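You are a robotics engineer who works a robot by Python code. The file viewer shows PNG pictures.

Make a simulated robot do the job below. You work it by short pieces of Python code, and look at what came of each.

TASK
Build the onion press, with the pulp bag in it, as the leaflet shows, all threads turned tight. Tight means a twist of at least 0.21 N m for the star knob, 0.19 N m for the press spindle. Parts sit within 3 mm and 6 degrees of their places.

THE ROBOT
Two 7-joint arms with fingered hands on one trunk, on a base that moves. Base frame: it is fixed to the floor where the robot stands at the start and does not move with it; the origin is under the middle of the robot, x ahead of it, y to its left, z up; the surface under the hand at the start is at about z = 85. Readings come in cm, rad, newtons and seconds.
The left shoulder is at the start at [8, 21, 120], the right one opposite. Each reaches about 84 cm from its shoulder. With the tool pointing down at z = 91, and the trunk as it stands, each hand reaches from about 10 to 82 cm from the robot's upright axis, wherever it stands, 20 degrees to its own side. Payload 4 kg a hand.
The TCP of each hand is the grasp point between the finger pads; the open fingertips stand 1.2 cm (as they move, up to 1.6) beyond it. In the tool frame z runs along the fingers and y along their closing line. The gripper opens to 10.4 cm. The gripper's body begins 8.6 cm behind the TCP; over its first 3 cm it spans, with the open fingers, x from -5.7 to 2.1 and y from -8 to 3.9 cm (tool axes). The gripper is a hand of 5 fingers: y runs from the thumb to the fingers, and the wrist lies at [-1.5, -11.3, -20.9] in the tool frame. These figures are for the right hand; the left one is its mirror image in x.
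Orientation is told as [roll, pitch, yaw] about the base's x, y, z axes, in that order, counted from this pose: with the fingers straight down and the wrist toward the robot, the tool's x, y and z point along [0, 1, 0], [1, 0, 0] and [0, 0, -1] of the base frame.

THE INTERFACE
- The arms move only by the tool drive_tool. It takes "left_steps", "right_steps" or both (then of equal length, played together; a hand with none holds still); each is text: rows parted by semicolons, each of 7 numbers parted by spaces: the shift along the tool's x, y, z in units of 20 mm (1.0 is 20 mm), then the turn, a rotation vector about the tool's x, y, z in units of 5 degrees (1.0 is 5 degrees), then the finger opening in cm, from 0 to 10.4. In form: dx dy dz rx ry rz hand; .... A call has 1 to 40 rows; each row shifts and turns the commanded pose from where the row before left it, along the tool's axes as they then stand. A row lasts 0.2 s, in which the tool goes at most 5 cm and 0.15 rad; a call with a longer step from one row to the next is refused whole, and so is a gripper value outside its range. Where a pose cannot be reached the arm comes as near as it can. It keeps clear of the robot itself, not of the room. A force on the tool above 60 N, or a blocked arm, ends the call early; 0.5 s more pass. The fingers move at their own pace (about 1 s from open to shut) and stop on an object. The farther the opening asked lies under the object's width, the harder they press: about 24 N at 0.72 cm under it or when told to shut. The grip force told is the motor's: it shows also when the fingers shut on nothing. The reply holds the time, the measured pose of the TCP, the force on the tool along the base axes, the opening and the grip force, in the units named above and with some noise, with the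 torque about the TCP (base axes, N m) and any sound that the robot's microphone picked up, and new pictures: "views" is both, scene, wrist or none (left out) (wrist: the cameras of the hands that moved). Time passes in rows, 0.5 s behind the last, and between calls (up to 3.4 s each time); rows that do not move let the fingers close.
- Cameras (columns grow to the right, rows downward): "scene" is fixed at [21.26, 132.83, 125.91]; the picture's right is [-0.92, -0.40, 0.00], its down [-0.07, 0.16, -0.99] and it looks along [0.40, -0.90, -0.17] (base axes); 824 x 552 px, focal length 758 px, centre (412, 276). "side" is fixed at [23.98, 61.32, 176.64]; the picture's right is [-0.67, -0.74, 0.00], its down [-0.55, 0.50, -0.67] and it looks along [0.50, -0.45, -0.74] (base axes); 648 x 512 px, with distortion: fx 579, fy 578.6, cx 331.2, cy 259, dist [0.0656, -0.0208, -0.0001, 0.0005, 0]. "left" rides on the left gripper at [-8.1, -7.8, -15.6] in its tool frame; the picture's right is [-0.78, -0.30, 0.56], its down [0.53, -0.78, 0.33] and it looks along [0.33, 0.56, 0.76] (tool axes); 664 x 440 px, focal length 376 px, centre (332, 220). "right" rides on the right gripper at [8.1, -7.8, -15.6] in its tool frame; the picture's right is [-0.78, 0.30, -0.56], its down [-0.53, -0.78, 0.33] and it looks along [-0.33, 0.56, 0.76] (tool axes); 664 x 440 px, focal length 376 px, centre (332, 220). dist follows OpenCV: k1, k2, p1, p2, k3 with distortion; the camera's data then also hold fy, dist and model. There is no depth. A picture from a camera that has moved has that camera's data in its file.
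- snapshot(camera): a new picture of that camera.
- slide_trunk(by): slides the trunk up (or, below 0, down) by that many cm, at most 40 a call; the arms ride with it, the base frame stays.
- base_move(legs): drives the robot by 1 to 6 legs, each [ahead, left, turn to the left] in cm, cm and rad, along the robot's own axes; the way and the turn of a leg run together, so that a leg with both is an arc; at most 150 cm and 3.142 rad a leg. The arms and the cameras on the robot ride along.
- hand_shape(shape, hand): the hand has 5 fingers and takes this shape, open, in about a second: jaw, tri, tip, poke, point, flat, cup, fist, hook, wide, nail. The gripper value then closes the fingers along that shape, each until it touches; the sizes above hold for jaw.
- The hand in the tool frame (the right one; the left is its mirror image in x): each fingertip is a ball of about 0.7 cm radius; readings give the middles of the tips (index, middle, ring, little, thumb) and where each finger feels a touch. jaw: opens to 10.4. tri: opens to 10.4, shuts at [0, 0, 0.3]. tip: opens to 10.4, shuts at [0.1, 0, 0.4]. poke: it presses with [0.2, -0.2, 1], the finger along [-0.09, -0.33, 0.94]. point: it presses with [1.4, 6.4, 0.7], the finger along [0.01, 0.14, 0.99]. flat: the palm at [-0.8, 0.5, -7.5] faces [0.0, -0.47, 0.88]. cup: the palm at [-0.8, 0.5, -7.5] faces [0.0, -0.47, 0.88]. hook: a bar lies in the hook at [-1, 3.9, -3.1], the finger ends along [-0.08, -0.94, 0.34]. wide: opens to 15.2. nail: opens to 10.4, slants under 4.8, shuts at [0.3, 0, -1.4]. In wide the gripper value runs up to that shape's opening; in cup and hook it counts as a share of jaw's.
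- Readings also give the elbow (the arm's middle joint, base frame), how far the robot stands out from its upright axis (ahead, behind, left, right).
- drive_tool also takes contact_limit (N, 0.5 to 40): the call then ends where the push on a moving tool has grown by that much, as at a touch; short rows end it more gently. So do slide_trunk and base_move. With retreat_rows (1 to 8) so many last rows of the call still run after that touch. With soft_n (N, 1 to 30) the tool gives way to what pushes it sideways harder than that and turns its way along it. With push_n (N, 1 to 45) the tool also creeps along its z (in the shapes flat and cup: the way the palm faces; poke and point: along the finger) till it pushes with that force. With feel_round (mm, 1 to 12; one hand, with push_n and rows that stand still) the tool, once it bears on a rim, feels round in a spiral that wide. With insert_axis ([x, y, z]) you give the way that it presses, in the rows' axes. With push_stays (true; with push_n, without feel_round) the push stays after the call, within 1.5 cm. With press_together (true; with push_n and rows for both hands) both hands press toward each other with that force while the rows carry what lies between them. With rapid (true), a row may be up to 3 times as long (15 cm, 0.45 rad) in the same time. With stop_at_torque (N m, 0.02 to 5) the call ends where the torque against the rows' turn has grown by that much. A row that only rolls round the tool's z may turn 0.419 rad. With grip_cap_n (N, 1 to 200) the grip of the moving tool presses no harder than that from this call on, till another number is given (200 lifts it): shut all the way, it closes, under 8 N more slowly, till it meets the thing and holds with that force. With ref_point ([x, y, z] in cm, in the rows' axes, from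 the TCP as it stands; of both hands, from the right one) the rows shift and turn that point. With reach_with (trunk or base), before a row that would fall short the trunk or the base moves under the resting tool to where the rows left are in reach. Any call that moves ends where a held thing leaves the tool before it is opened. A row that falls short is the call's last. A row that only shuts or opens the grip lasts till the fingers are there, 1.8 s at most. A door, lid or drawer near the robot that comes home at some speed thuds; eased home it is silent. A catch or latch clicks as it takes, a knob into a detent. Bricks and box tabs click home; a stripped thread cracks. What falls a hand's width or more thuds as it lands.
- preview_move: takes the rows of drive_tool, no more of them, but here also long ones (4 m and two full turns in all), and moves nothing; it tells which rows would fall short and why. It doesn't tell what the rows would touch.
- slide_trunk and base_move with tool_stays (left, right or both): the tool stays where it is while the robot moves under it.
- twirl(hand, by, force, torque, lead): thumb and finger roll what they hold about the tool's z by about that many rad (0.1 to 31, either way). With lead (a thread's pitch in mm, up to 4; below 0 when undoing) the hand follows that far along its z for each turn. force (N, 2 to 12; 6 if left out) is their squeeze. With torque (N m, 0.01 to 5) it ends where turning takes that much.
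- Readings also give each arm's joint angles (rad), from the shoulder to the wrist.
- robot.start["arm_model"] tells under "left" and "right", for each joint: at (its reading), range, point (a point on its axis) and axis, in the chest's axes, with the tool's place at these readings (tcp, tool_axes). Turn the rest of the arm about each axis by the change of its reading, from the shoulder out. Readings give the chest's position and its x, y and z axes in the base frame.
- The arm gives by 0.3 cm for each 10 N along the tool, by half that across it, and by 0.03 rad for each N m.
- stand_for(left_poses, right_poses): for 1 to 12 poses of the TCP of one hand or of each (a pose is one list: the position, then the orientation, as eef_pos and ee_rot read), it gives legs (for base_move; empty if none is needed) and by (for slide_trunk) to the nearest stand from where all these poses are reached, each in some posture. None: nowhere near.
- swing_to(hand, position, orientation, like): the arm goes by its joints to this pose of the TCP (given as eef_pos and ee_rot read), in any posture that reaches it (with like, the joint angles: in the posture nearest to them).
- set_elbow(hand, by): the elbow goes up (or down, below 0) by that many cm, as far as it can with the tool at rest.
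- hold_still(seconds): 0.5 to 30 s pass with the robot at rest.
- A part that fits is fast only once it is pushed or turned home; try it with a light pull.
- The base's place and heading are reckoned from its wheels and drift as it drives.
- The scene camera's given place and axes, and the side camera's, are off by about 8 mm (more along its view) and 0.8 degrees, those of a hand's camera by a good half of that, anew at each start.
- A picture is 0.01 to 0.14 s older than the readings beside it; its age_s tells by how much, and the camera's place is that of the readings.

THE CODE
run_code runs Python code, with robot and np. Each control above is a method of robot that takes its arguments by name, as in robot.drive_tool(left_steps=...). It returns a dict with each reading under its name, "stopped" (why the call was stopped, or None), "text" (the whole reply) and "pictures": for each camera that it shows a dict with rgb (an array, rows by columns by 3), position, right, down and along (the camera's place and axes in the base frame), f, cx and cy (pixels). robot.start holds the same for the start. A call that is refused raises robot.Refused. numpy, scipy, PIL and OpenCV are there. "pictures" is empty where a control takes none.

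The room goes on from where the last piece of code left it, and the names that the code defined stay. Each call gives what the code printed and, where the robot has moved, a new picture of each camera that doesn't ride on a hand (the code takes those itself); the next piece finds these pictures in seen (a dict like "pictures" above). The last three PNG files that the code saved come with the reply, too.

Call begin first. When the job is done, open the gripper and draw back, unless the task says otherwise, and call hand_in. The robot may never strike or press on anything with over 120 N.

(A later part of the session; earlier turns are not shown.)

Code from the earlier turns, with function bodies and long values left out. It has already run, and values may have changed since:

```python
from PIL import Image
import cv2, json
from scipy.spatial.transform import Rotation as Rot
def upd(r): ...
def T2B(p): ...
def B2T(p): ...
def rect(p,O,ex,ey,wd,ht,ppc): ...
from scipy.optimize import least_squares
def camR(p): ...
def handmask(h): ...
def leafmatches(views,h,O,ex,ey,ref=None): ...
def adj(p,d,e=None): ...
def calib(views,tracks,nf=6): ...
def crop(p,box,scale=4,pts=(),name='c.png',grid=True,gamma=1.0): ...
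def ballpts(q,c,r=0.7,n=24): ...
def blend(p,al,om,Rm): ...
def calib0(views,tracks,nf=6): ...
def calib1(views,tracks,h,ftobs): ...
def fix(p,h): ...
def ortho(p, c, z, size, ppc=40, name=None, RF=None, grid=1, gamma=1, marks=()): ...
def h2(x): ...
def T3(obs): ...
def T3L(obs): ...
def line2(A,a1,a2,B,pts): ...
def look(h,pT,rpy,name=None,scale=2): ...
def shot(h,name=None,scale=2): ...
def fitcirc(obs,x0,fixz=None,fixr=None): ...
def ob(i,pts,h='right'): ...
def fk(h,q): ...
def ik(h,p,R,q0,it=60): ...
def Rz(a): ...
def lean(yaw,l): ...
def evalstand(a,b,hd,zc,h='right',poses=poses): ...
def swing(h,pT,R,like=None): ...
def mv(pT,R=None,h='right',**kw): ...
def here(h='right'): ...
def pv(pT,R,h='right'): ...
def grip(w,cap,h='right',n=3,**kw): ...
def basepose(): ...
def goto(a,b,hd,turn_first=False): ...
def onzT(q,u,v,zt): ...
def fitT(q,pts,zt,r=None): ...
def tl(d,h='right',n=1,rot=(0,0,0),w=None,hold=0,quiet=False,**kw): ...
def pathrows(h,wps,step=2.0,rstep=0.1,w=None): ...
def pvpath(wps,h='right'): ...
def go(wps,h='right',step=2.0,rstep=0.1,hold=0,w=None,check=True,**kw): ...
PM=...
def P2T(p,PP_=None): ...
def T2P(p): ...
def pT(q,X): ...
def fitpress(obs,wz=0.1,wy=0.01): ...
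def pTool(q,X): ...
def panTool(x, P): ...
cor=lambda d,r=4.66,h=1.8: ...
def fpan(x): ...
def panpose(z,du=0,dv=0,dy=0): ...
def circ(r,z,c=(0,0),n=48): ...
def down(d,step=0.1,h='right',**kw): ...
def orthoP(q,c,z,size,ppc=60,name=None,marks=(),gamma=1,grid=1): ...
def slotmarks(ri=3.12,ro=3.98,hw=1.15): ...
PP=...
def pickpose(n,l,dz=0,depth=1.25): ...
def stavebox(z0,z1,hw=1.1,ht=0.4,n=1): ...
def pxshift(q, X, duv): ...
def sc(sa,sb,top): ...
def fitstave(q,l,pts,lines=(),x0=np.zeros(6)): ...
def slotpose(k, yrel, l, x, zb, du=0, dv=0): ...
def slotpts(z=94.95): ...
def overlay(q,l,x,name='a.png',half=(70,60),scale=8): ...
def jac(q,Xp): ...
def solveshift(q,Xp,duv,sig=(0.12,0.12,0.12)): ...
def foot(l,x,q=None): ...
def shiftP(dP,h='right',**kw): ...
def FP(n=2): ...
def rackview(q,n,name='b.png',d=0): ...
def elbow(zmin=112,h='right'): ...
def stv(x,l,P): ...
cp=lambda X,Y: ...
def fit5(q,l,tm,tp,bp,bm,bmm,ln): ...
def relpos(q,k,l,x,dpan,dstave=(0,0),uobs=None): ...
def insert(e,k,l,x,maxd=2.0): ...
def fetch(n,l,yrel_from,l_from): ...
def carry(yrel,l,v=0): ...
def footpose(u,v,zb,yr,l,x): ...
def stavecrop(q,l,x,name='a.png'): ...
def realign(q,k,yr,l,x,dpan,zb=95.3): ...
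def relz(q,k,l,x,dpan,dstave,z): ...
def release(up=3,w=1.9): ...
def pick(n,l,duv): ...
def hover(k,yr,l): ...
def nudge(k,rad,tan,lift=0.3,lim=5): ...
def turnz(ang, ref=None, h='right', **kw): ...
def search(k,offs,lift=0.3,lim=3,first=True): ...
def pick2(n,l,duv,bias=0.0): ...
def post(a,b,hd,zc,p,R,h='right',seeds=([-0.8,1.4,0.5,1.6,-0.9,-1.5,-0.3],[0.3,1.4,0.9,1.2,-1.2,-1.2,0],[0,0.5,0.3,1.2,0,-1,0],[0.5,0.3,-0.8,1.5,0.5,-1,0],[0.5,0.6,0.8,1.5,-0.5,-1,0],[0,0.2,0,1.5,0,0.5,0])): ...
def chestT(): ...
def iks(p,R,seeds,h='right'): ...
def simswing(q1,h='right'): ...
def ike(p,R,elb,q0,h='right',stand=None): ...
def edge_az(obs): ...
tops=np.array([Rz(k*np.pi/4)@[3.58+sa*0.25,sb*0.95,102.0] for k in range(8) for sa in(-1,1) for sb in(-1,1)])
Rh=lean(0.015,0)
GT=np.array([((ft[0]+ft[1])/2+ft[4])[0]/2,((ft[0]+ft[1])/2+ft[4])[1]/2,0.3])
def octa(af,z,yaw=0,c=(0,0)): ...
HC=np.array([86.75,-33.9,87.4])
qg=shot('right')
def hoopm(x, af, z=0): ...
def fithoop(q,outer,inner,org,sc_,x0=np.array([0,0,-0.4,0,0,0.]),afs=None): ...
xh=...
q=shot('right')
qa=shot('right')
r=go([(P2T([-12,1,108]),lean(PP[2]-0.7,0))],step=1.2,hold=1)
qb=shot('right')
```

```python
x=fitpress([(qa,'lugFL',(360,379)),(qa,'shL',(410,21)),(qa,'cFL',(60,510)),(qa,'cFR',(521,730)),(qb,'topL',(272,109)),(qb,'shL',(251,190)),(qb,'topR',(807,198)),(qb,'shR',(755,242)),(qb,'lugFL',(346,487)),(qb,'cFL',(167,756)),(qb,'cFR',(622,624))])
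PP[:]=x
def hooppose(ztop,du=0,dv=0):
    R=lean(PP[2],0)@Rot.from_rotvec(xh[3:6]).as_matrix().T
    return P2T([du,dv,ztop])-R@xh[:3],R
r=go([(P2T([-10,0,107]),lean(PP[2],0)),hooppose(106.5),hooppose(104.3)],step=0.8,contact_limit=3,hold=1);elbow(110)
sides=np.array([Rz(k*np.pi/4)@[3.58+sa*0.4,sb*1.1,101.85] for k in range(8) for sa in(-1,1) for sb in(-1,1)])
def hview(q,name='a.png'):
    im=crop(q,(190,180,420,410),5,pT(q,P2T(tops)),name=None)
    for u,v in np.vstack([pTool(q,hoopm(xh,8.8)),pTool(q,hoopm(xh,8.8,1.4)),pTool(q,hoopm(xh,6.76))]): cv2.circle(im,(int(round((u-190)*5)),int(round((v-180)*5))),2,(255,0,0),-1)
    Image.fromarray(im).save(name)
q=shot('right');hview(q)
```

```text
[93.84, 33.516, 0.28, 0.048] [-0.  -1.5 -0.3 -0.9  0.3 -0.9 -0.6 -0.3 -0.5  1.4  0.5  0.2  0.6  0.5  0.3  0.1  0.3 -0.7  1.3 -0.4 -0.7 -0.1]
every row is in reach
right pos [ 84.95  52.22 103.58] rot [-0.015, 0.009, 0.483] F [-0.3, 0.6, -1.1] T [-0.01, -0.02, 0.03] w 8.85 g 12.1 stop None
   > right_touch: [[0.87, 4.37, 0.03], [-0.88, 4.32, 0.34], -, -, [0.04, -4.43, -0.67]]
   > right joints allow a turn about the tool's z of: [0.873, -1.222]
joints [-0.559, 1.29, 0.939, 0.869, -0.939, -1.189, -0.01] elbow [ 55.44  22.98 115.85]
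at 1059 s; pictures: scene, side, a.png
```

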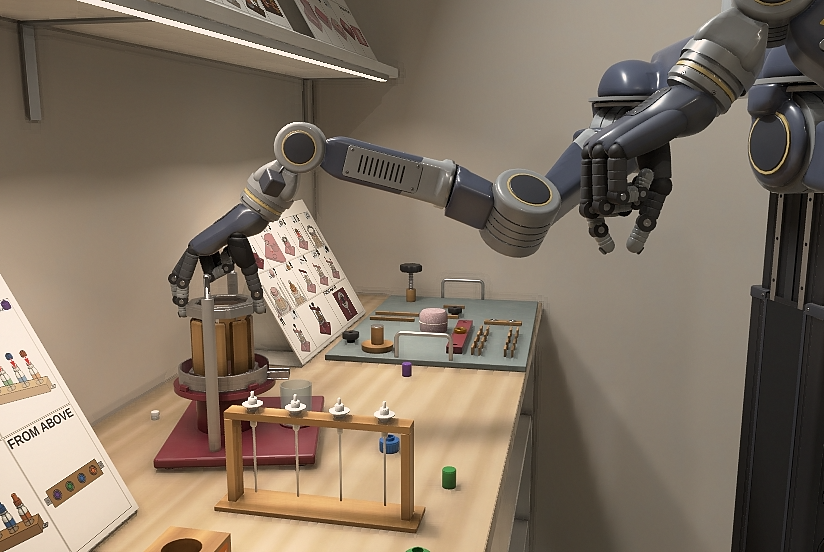

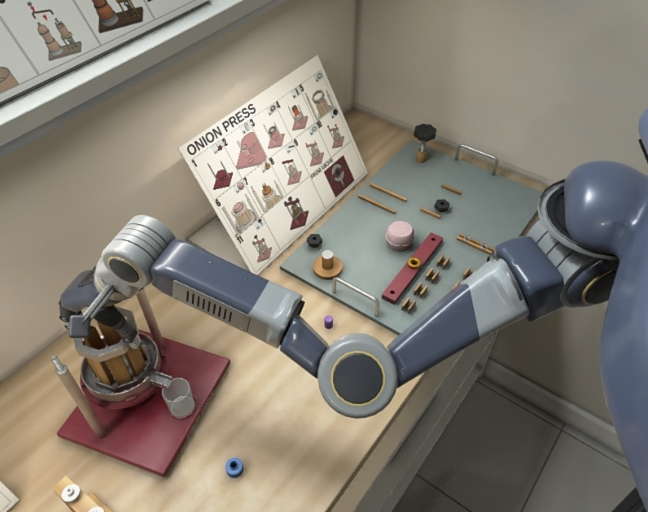

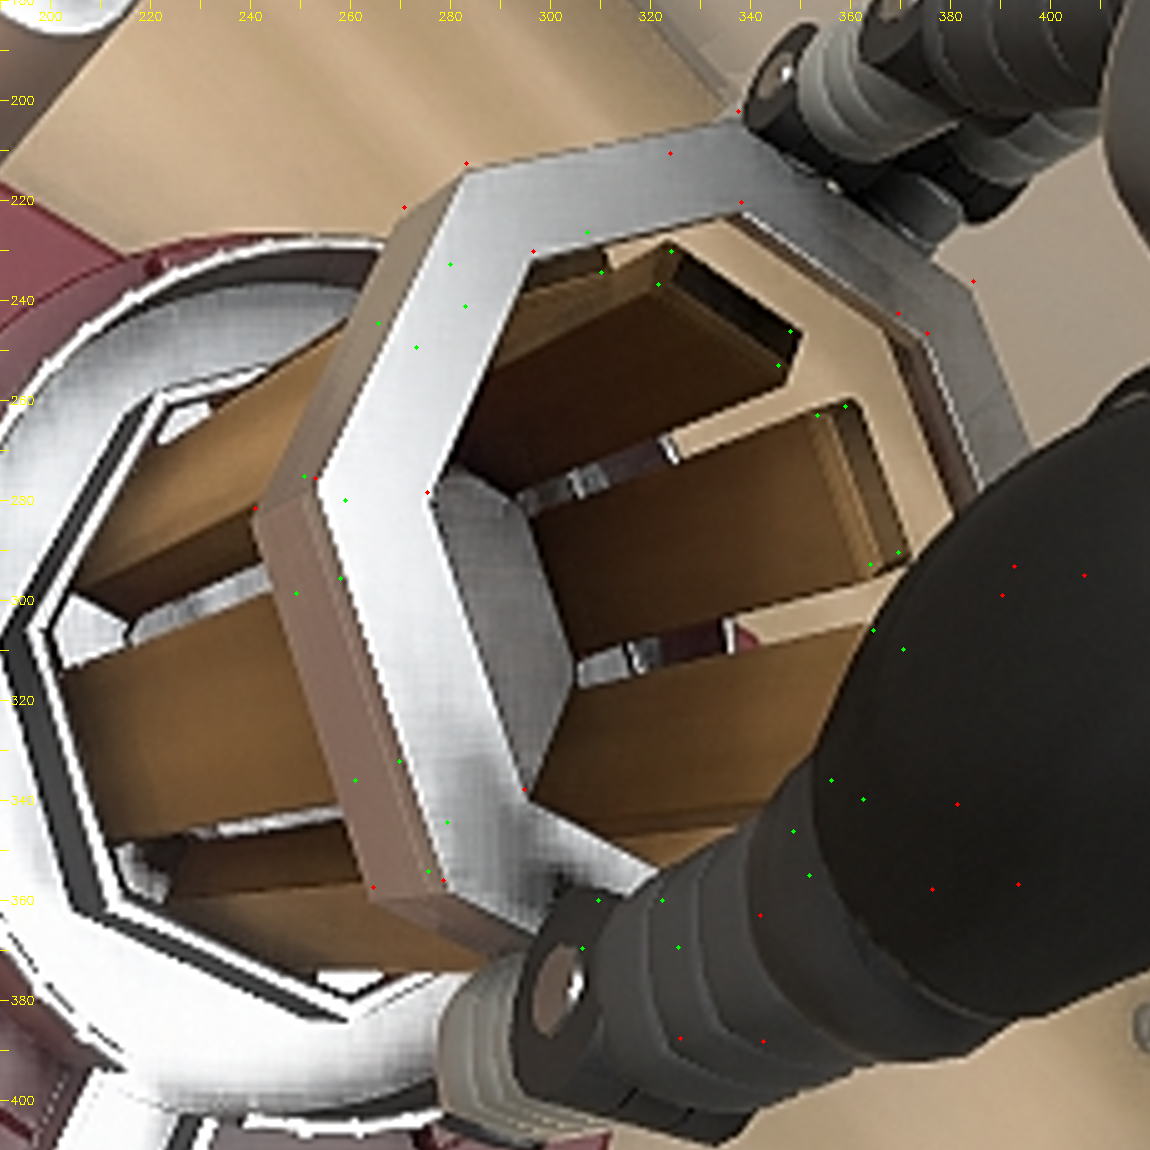

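```python
def toolpt(q,X): return T2P(B2T(q['tcp']+q['R']@np.array(X)))
e0=toolpt(q,xh[:3]);J=jac(q,[0,0,102]);d=np.linalg.solve(J[:,:2],np.array([0,1.6])-[1.2,-0.8]);print(e0,d)
e=e0[:2]+d
shiftP([-e[0],-e[1],0],hold=1,quiet=True)
r=down(2.7,contact_limit=3);q=shot('right');hview(q);print(toolpt(q,xh[:3]),FP(1))
```

```text
[  0.05  -0.06 104.19] [-0.16  0.02]
right pos [ 85.04  52.23 101.62] rot [-0.015, 0.007, 0.483] F [0.4, -0.4, 0.2] T [0.01, -0.05, 0.03] w 8.62 g 11.7 stop stopped in row 23 (right hand): the force on the tool changed by as much as was asked; the commanded pose now lies on the row's line, as far along as the tool got
   > right_touch: [[0.83, 4.24, 0.01], [-0.79, 4.36, 0.38], -, -, [-0.04, -4.44, -0.72]]
   > right joints allow a turn about the tool's z of: [0.873, -1.222]
   > stopped in row 23 (right hand): the force on the tool changed by as much as was asked; the commanded pose now lies on the row's line, as far along as the tool got
[  0.18   0.07 102.27] [ 0.02 -0.05  0.97]
at 1066 s; pictures: scene, side, a.png
```

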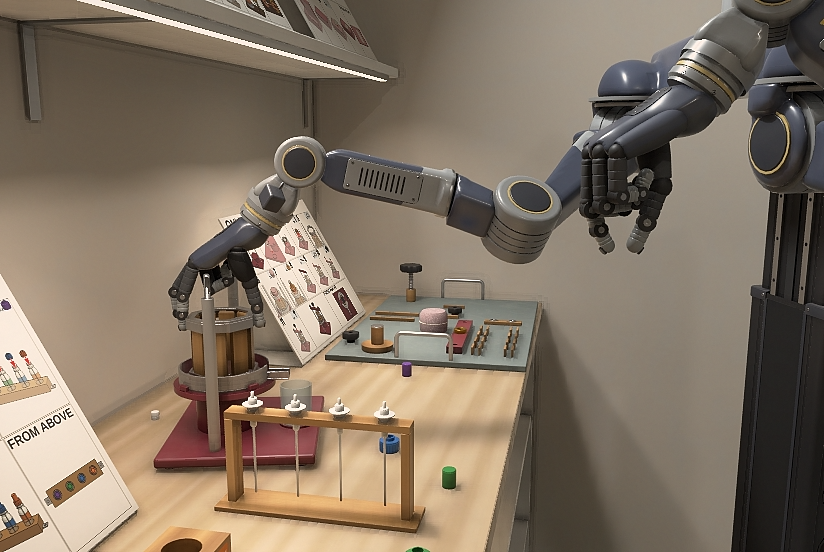

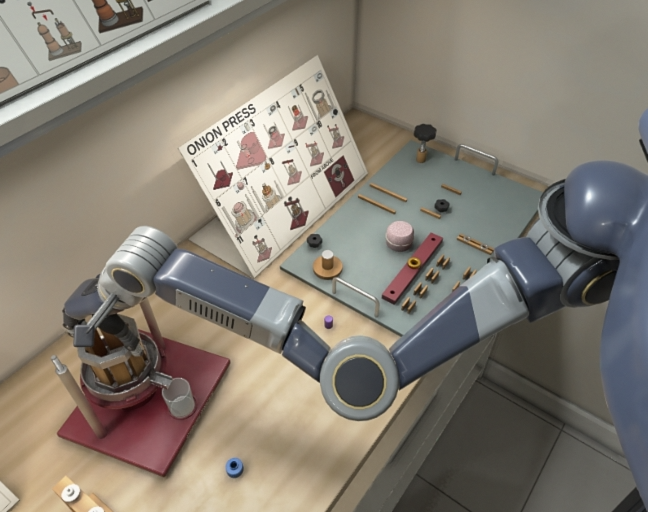

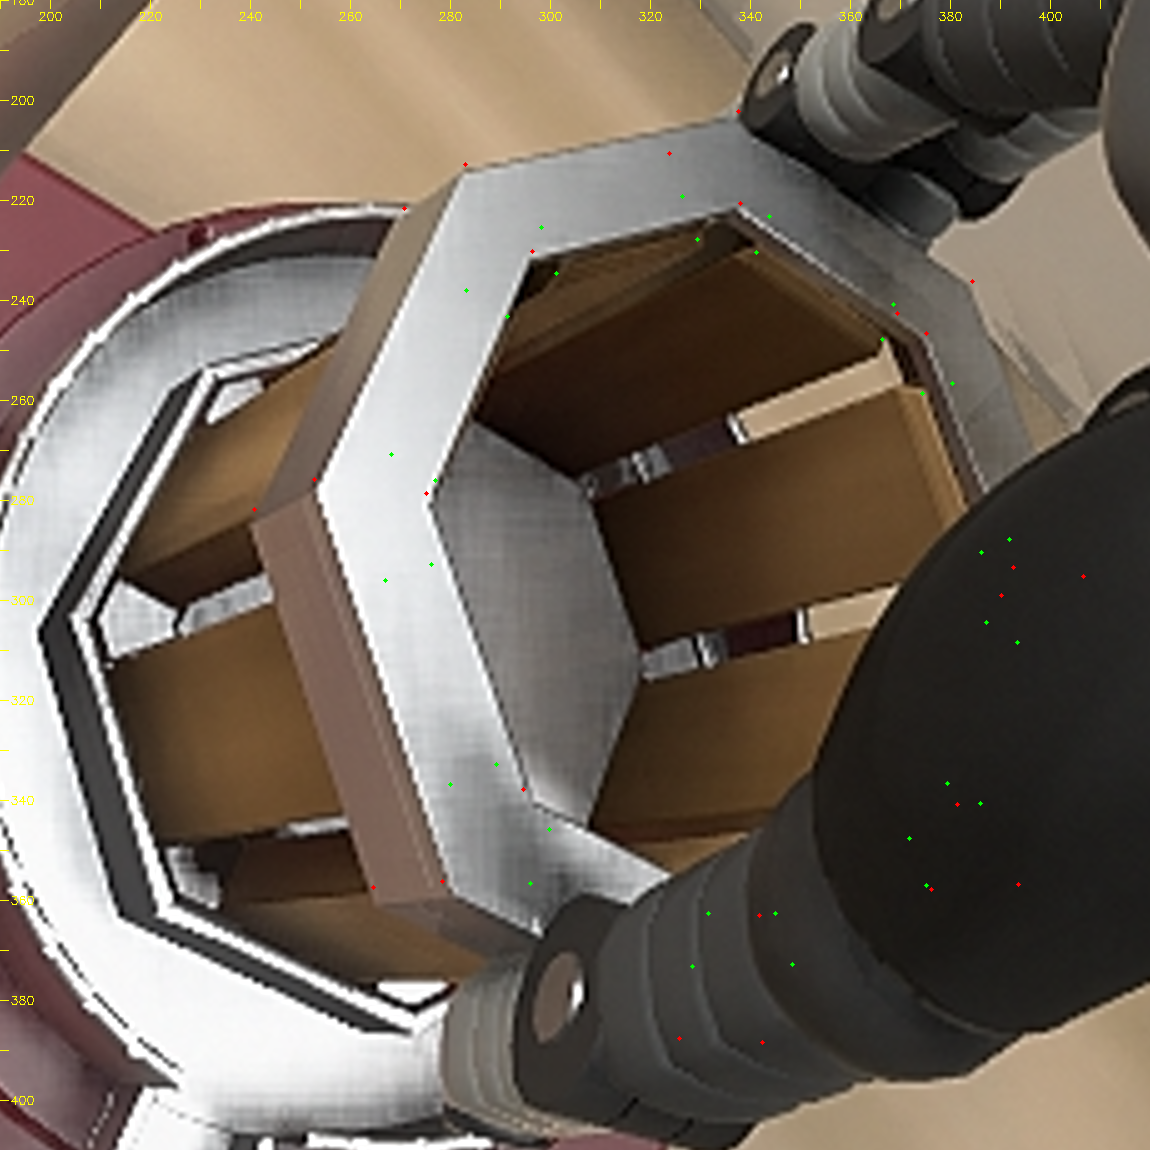

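```python
r=tl([0,0,0],w=10.4,hold=3,quiet=True)
r=down(-4,step=0.6,contact_limit=3)
r=go([(P2T([-8,-2,108.5]),lean(PP[2],0)),(P2T([-10,-5,109]),lean(PP[2],0))],quiet=True,hold=1)
q=shot('right');crop(q,(130,40,400,290),4,np.vstack([pT(q,P2T(octa(8.8,102.25))),pT(q,P2T(octa(8.8,100.85)))]),name='a.png')
r=go([([78,10,108],lean(0.1,0)),([82,-12,100],Rot.from_euler('y',-0.35).as_matrix()@lean(-0.4,0))],w=7.6,hold=1);elbow(108)
q=shot('right','b.png')
```

```text
right pos [ 85.    52.1  105.62] rot [-0.015, 0.009, 0.483] F [-0.1, 0.0, 0.7] T [-0.01, -0.01, 0.01] w 9.76 g 0.2 stop None
   > right joints allow a turn about the tool's z of: [0.873, -1.222]
every row is in reach
every row is in reach
right pos [82.69  4.99 99.86] rot [0.142, -0.325, -0.215] F [0.4, -0.2, -0.3] T [-0.01, -0.01, 0.0] w 7.62 g 0.0 stop None
   > right joints allow a turn about the tool's z of: [3.665, -4.014]
joints [-0.442, 0.915, 1.641, 2.072, -0.187, -1.189, -0.778] elbow [ 54.55  17.74 107.04]
at 1084 s; pictures: scene, side, a.png, b.png
```

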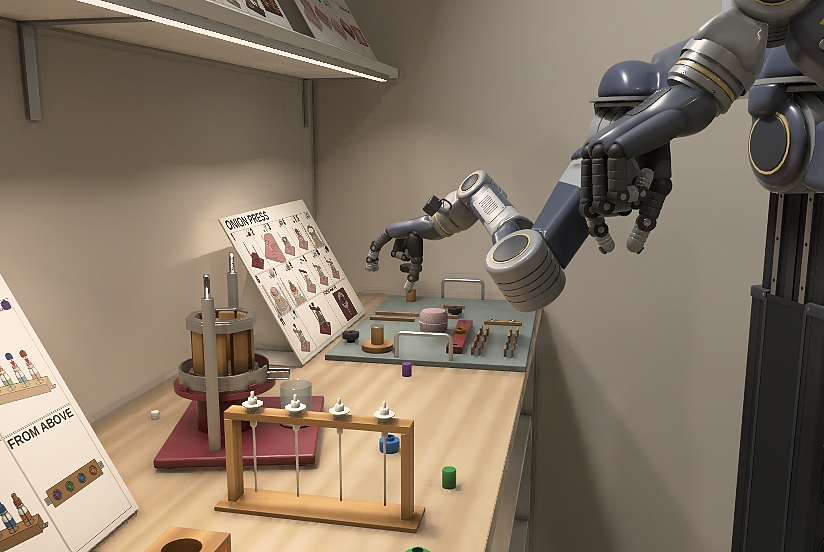

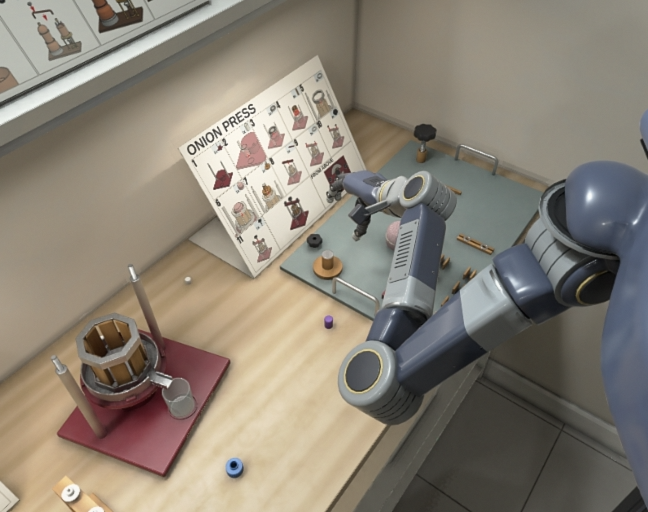

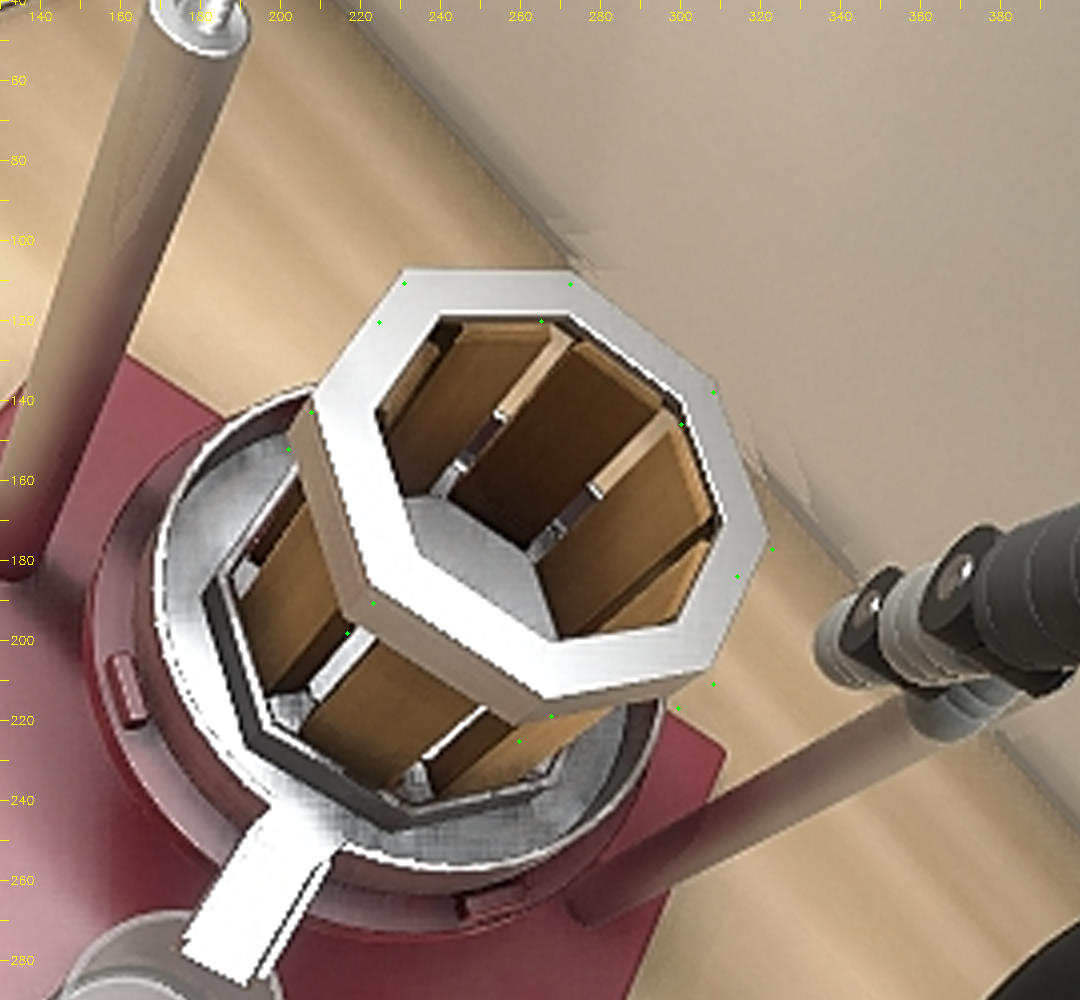

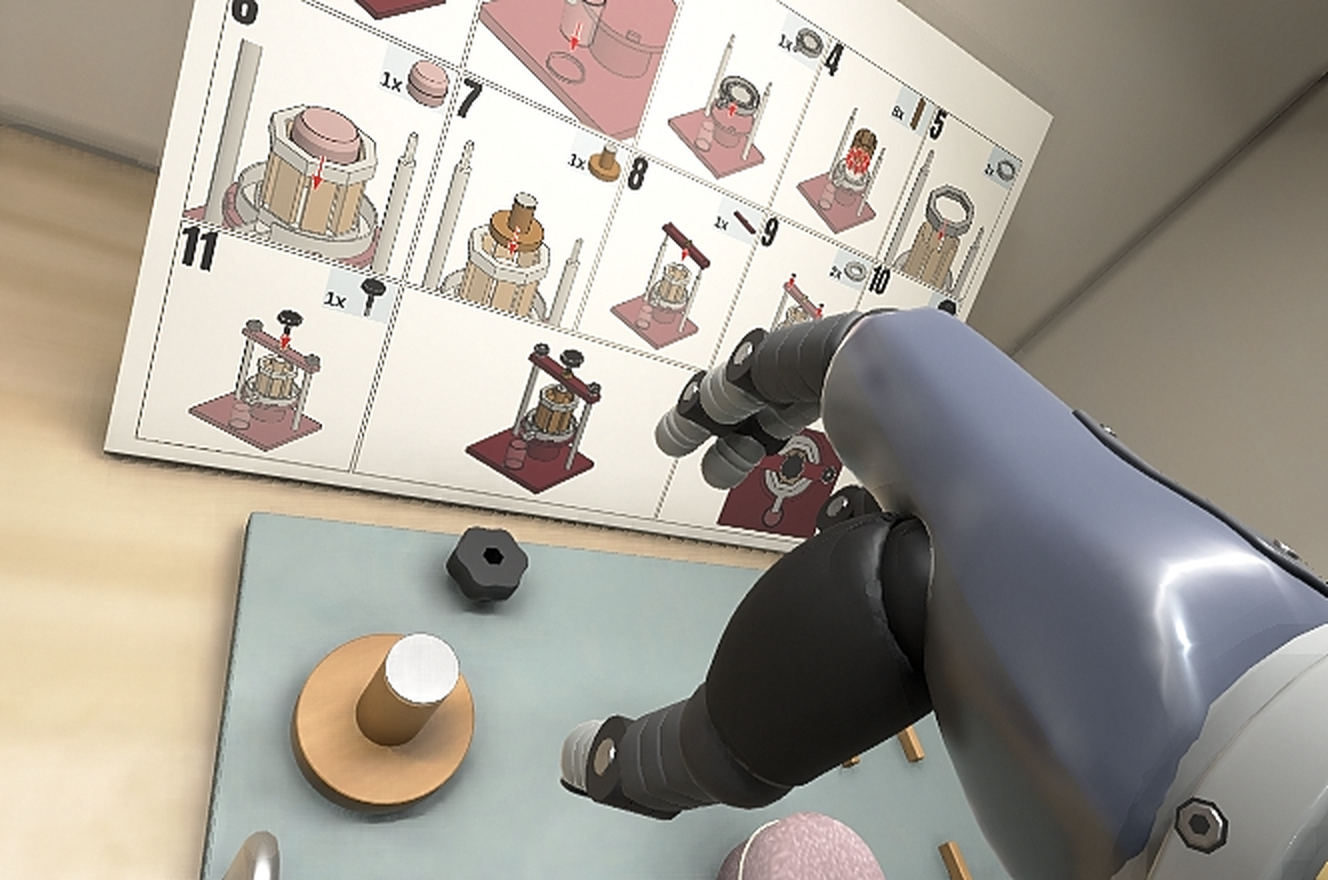

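```python
r=go([([72,-28,99],lean(-0.3,0))],hold=1,quiet=True);elbow(108)
qa=shot('right','a.png');ia=qa['i']
r=go([([70,-22,95],lean(-0.5,-0.7))],hold=1,quiet=True);elbow(108)
qb=shot('right','b.png');ib=qb['i']
A=ortho(qa,(76,-24),90.6,10,60);B=ortho(qb,(76,-24),90.6,10,60);Image.fromarray(np.hstack([A,B])).save('c.png')
```

```text
every row is in reach
joints [0.38, 0.979, 1.325, 1.859, -0.393, -1.738, -1.182] elbow [ 64.64   1.48 108.33]
every row is in reach
joints [-0.599, 0.951, 1.791, 1.991, -1.122, -0.749, -0.702] elbow [ 51.68  20.79 108.55]
at 1092 s; pictures: scene, side, a.png, b.png, c.png
```

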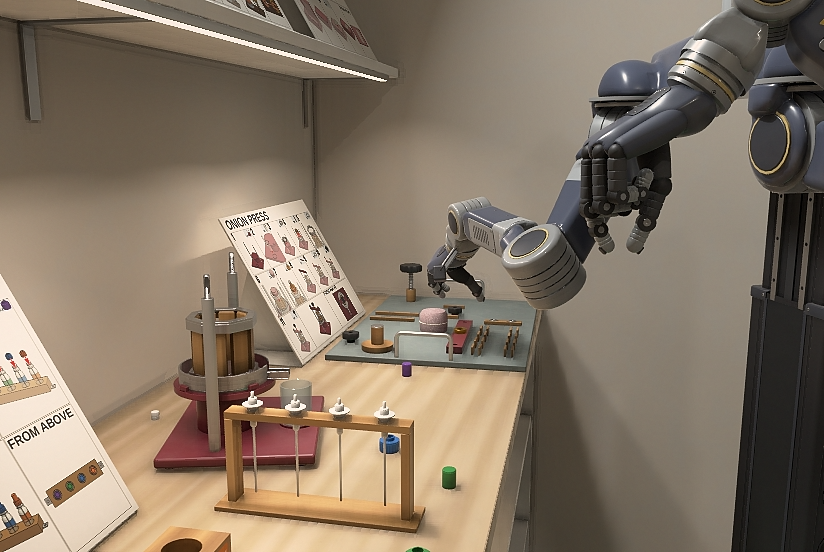

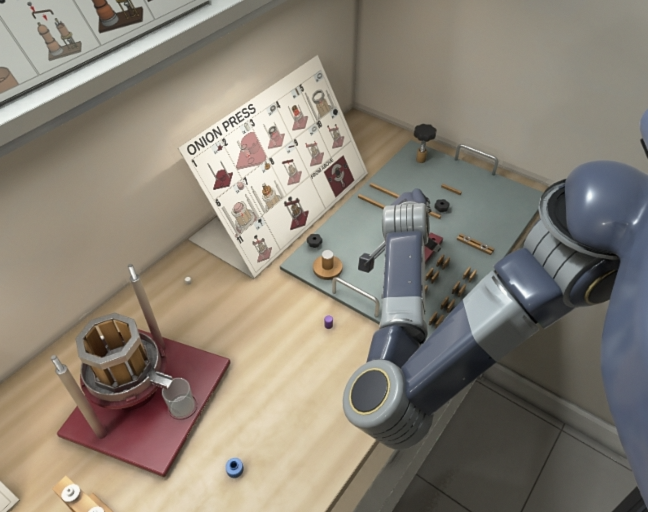

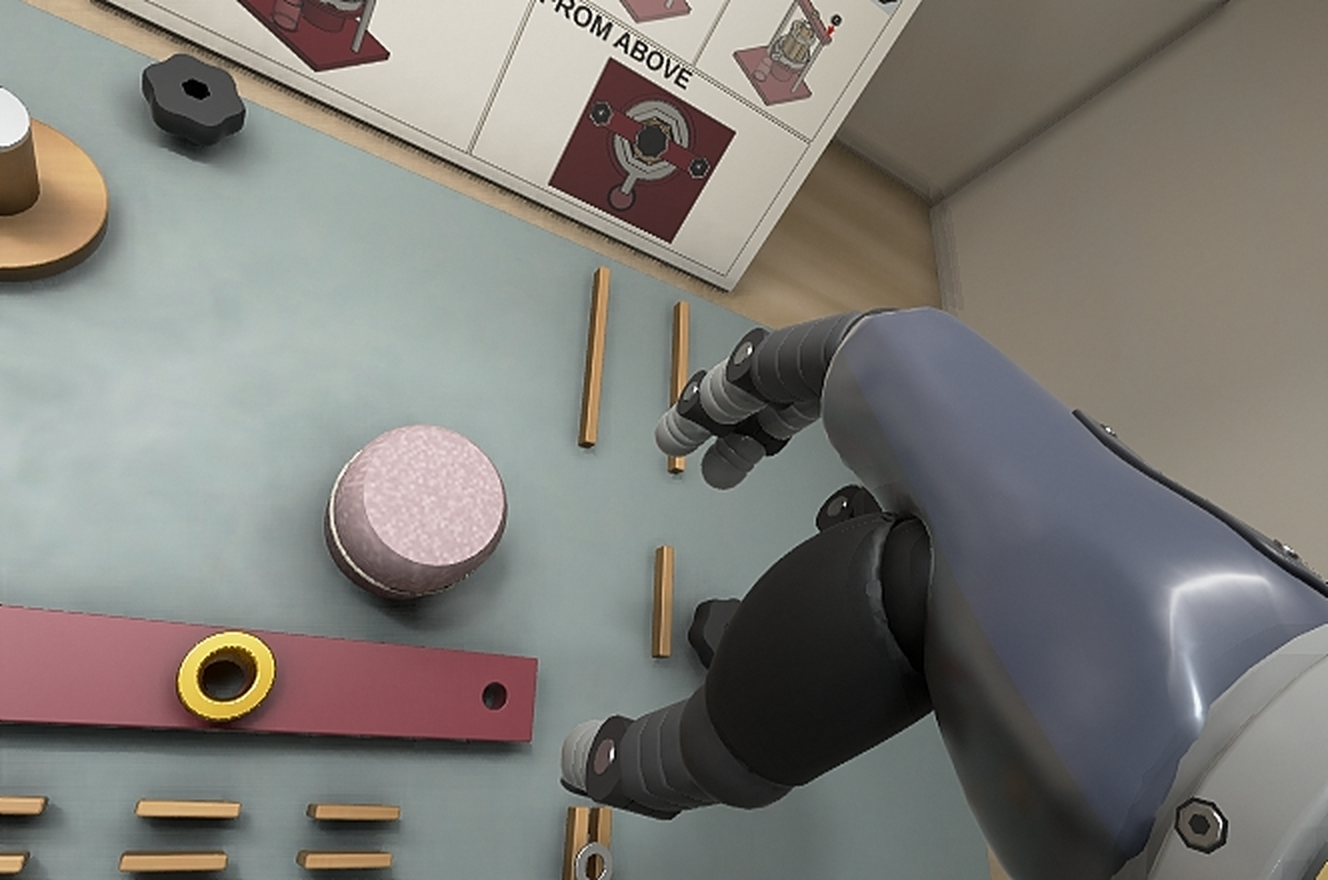

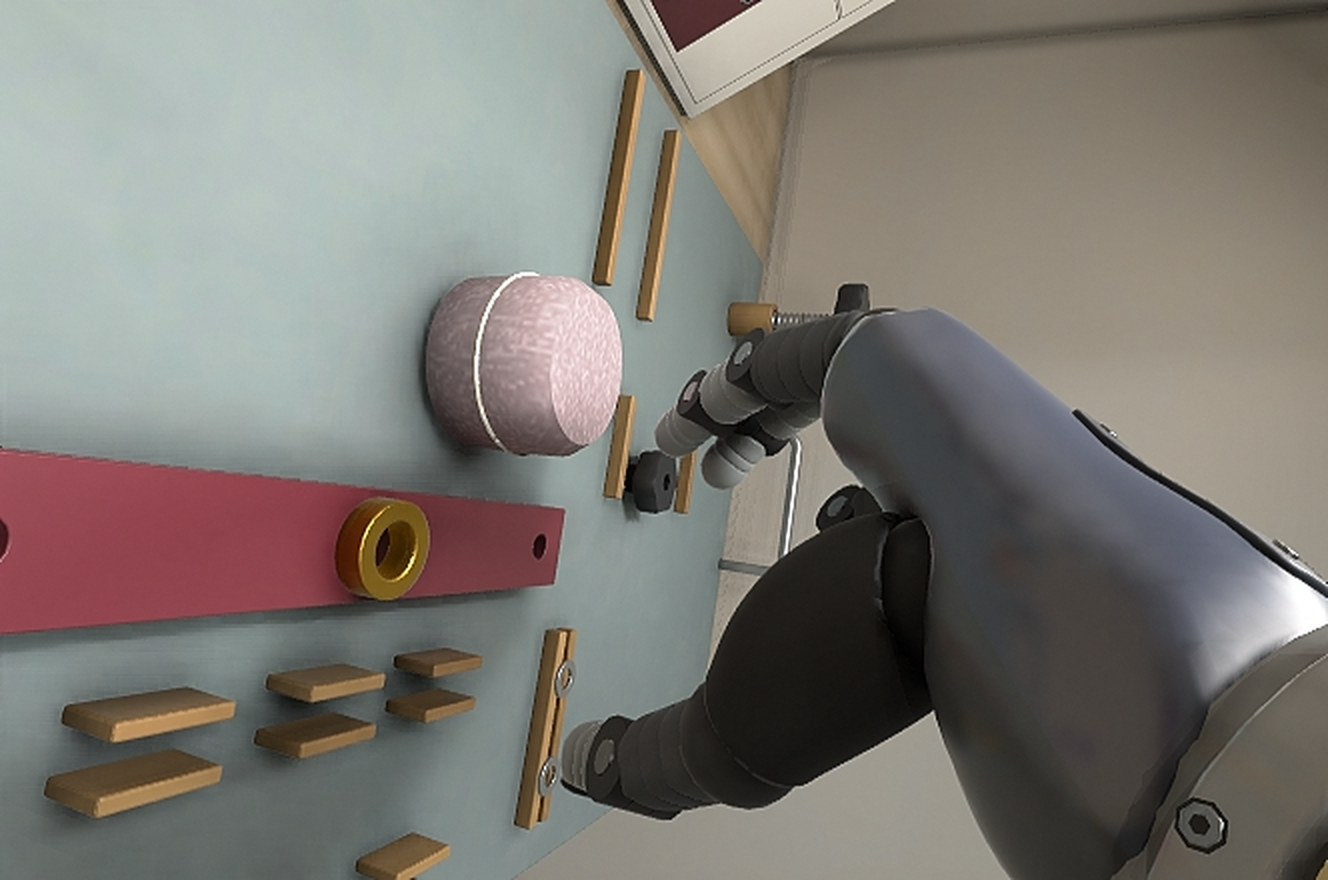

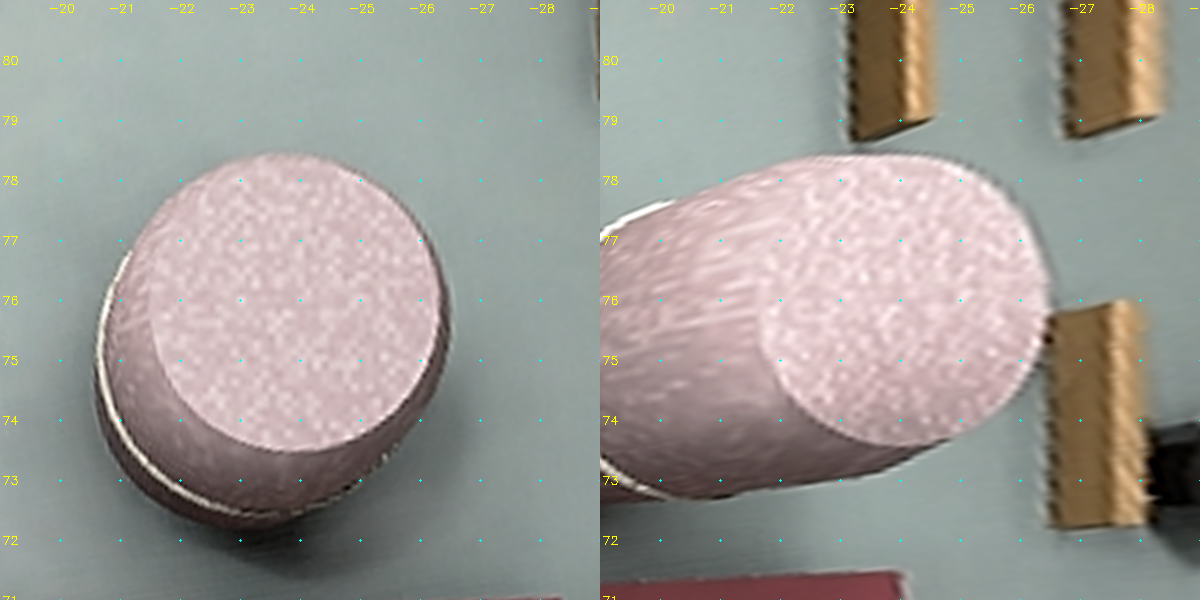

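```python
BG=np.array([75.95,-23.95,89.35]);Rb=lean(0.1,0);GT=np.array([0,-0.03,0.33])
r=go([([74,-23,97],lean(-0.1,-0.2)),(BG+[0,0,5]-Rb@GT,Rb)],w=7.8,quiet=True);elbow(108)
r=go([(BG-Rb@GT,Rb)],step=0.6,contact_limit=3,hold=1,quiet=True);assert not r['stopped']
qg=shot('right')
r=grip(0,5,n=4);r=grip(0,9,n=2,quiet=True)
r=down(-4,step=0.6);print(FP(2))
q=shot('right')
def bagview(q,c,name):
    crop(q,(210,200,410,400),5,pTool(q,np.vstack([circ(2.425,c[2],c[:2],24),circ(2.97,c[2]+2.3,c[:2],24)])),name=name)
bagview(qg,GT+[0,0,-1.3],'a.png');bagview(q,GT+[0,0,-1.3],'b.png')
```

```text
every row is in reach
joints [0.33, 1.072, 1.497, 1.693, -0.421, -1.733, -1.573] elbow [ 66.45   2.6  110.9 ]
every row is in reach
right pos [79.13 -7.74 89.6 ] rot [0.003, 0.006, 0.305] F [0.9, 0.5, -0.2] T [0.02, 0.02, -0.01] w 5.08 g 4.3 stop None
   > right_touch: [[0.76, 2.58, 0.46], [-0.67, 2.6, 0.37], -, -, [0.09, -2.98, 0.32]]
   > right joints allow a turn about the tool's z of: [1.396, -1.92]
right pos [79.07 -7.72 93.63] rot [0.003, 0.006, 0.305] F [0.0, 0.0, -1.1] T [0.02, 0.01, -0.01] w 4.88 g 9.3 stop None
   > right_touch: [[0.79, 2.58, 0.39], [-0.74, 2.64, 0.38], -, -, [0.08, -3.1, 0.21]]
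   > right joints allow a turn about the tool's z of: [4.014, -1.745]
[-0.03 -0.16 -0.9 ]
at 1104 s; pictures: scene, side, a.png, b.png
```

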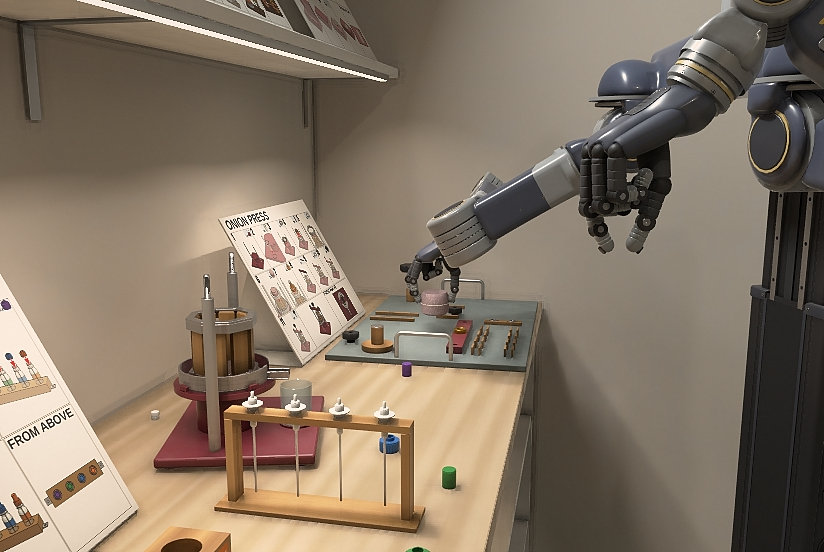

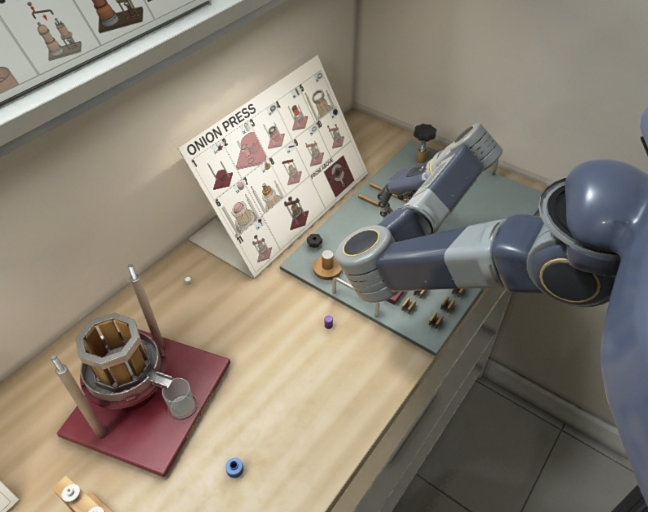

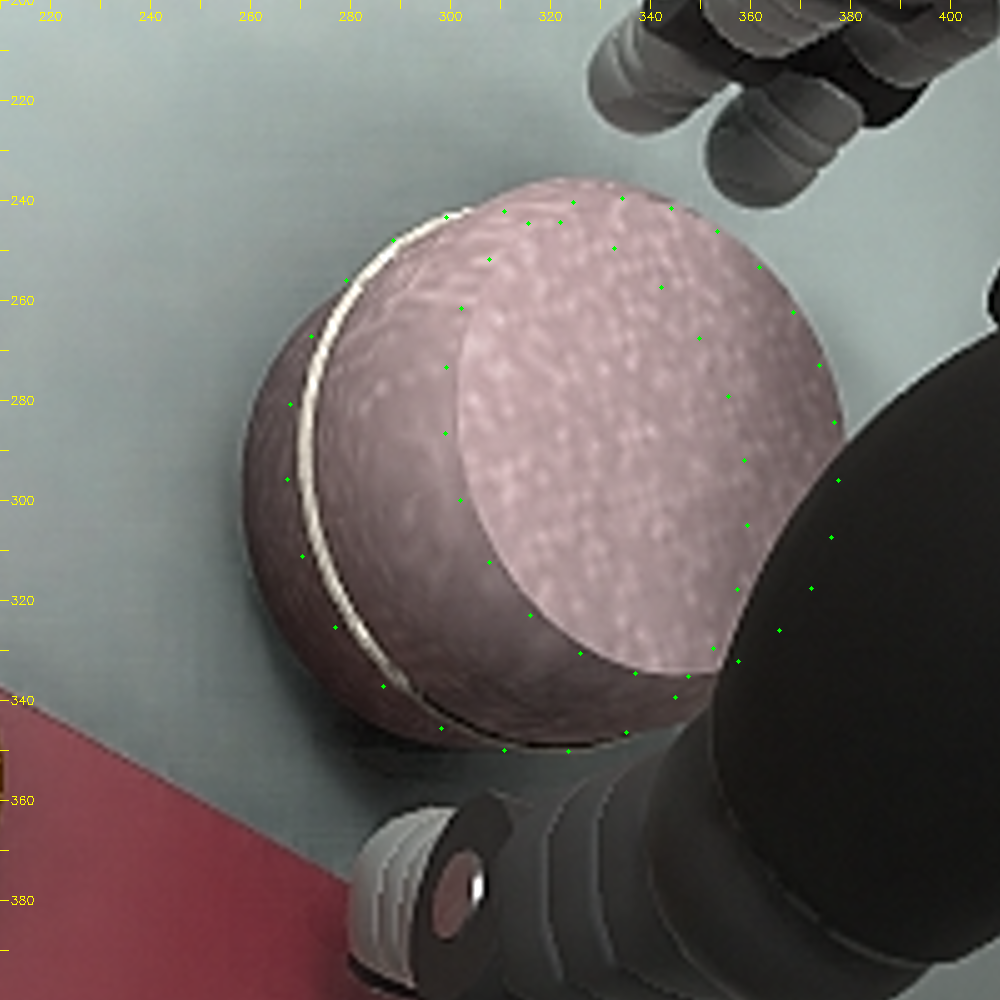

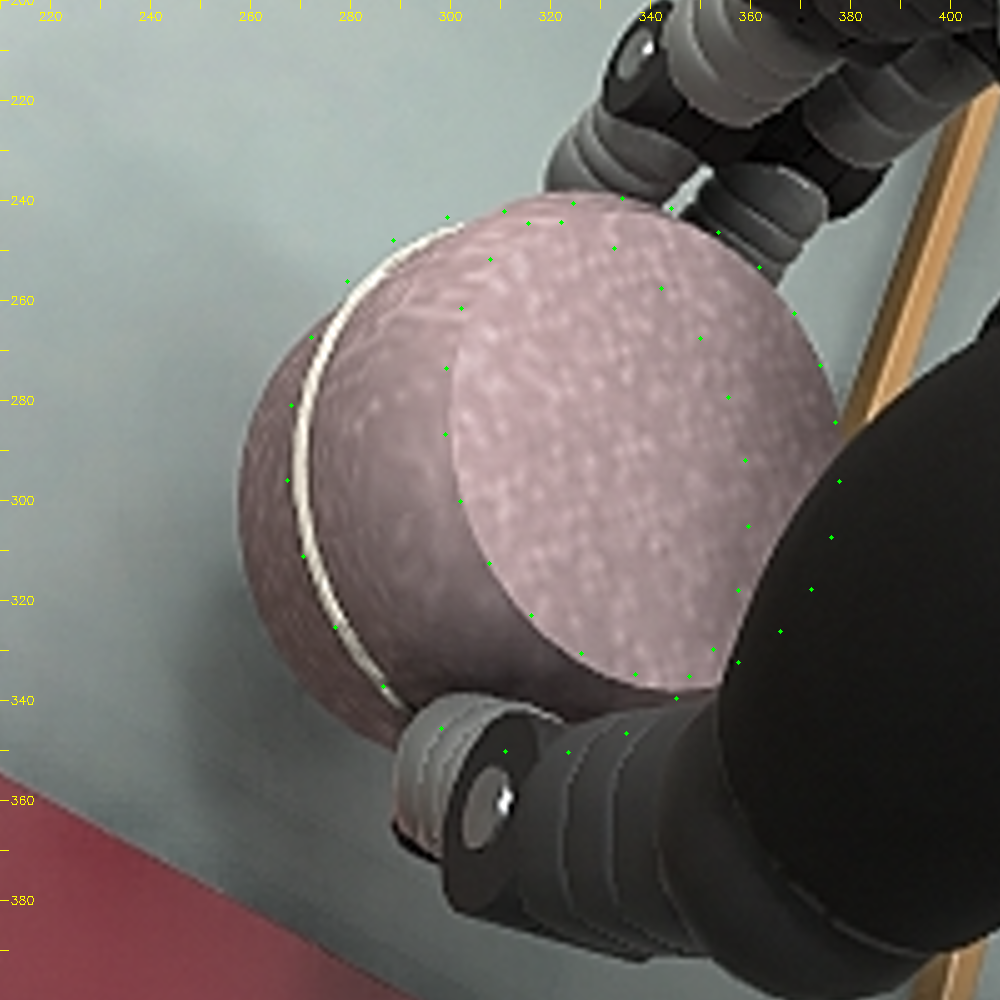

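```python
BT=np.array([0,-0.18,-1.12]);Rp_=lean(PP[2],0)
def bagpose(zb): return P2T([0,0,zb+4.55])-Rp_@BT,Rp_
r=go([([76,-15,102],Rb),([78,15,109],lean(0.2,0)),(P2T([-10,0,109]),Rp_),bagpose(104.5),bagpose(102.9)],step=1.5,hold=1);elbow(110)
def bview(q,name='a.png'):
    im=crop(q,(170,180,400,410),5,np.vstack([pT(q,P2T(octa(8.8,102.25))),pT(q,P2T(octa(6.76,102.25)))]),name=None)
    for u,v in pTool(q,np.vstack([circ(2.425,BT[2],BT[:2],24),circ(2.97,BT[2]+2.3,BT[:2],24)])): cv2.circle(im,(int(round((u-170)*5)),int(round((v-180)*5))),2,(255,0,0),-1)
    Image.fromarray(im).save(name)
q=shot('right');bview(q);print(toolpt(q,BT))
```

```text
every row is in reach
right pos [ 85.38  51.92 106.16] rot [-0.006, -0.005, 0.482] F [0.3, 0.1, -1.8] T [0.01, -0.02, 0.0] w 4.85 g 8.6 stop None
   > right_touch: [[0.83, 2.66, 0.4], [-0.63, 2.67, 0.36], -, -, [0.14, -3.0, 0.36]]
   > right joints allow a turn about the tool's z of: [0.873, -1.222]
joints [-0.581, 1.372, 1.049, 0.881, -1.038, -1.173, -0.058] elbow [ 54.84  23.64 118.8 ]
[  0.13  -0.26 107.26]
at 1117 s; pictures: scene, side, a.png
```

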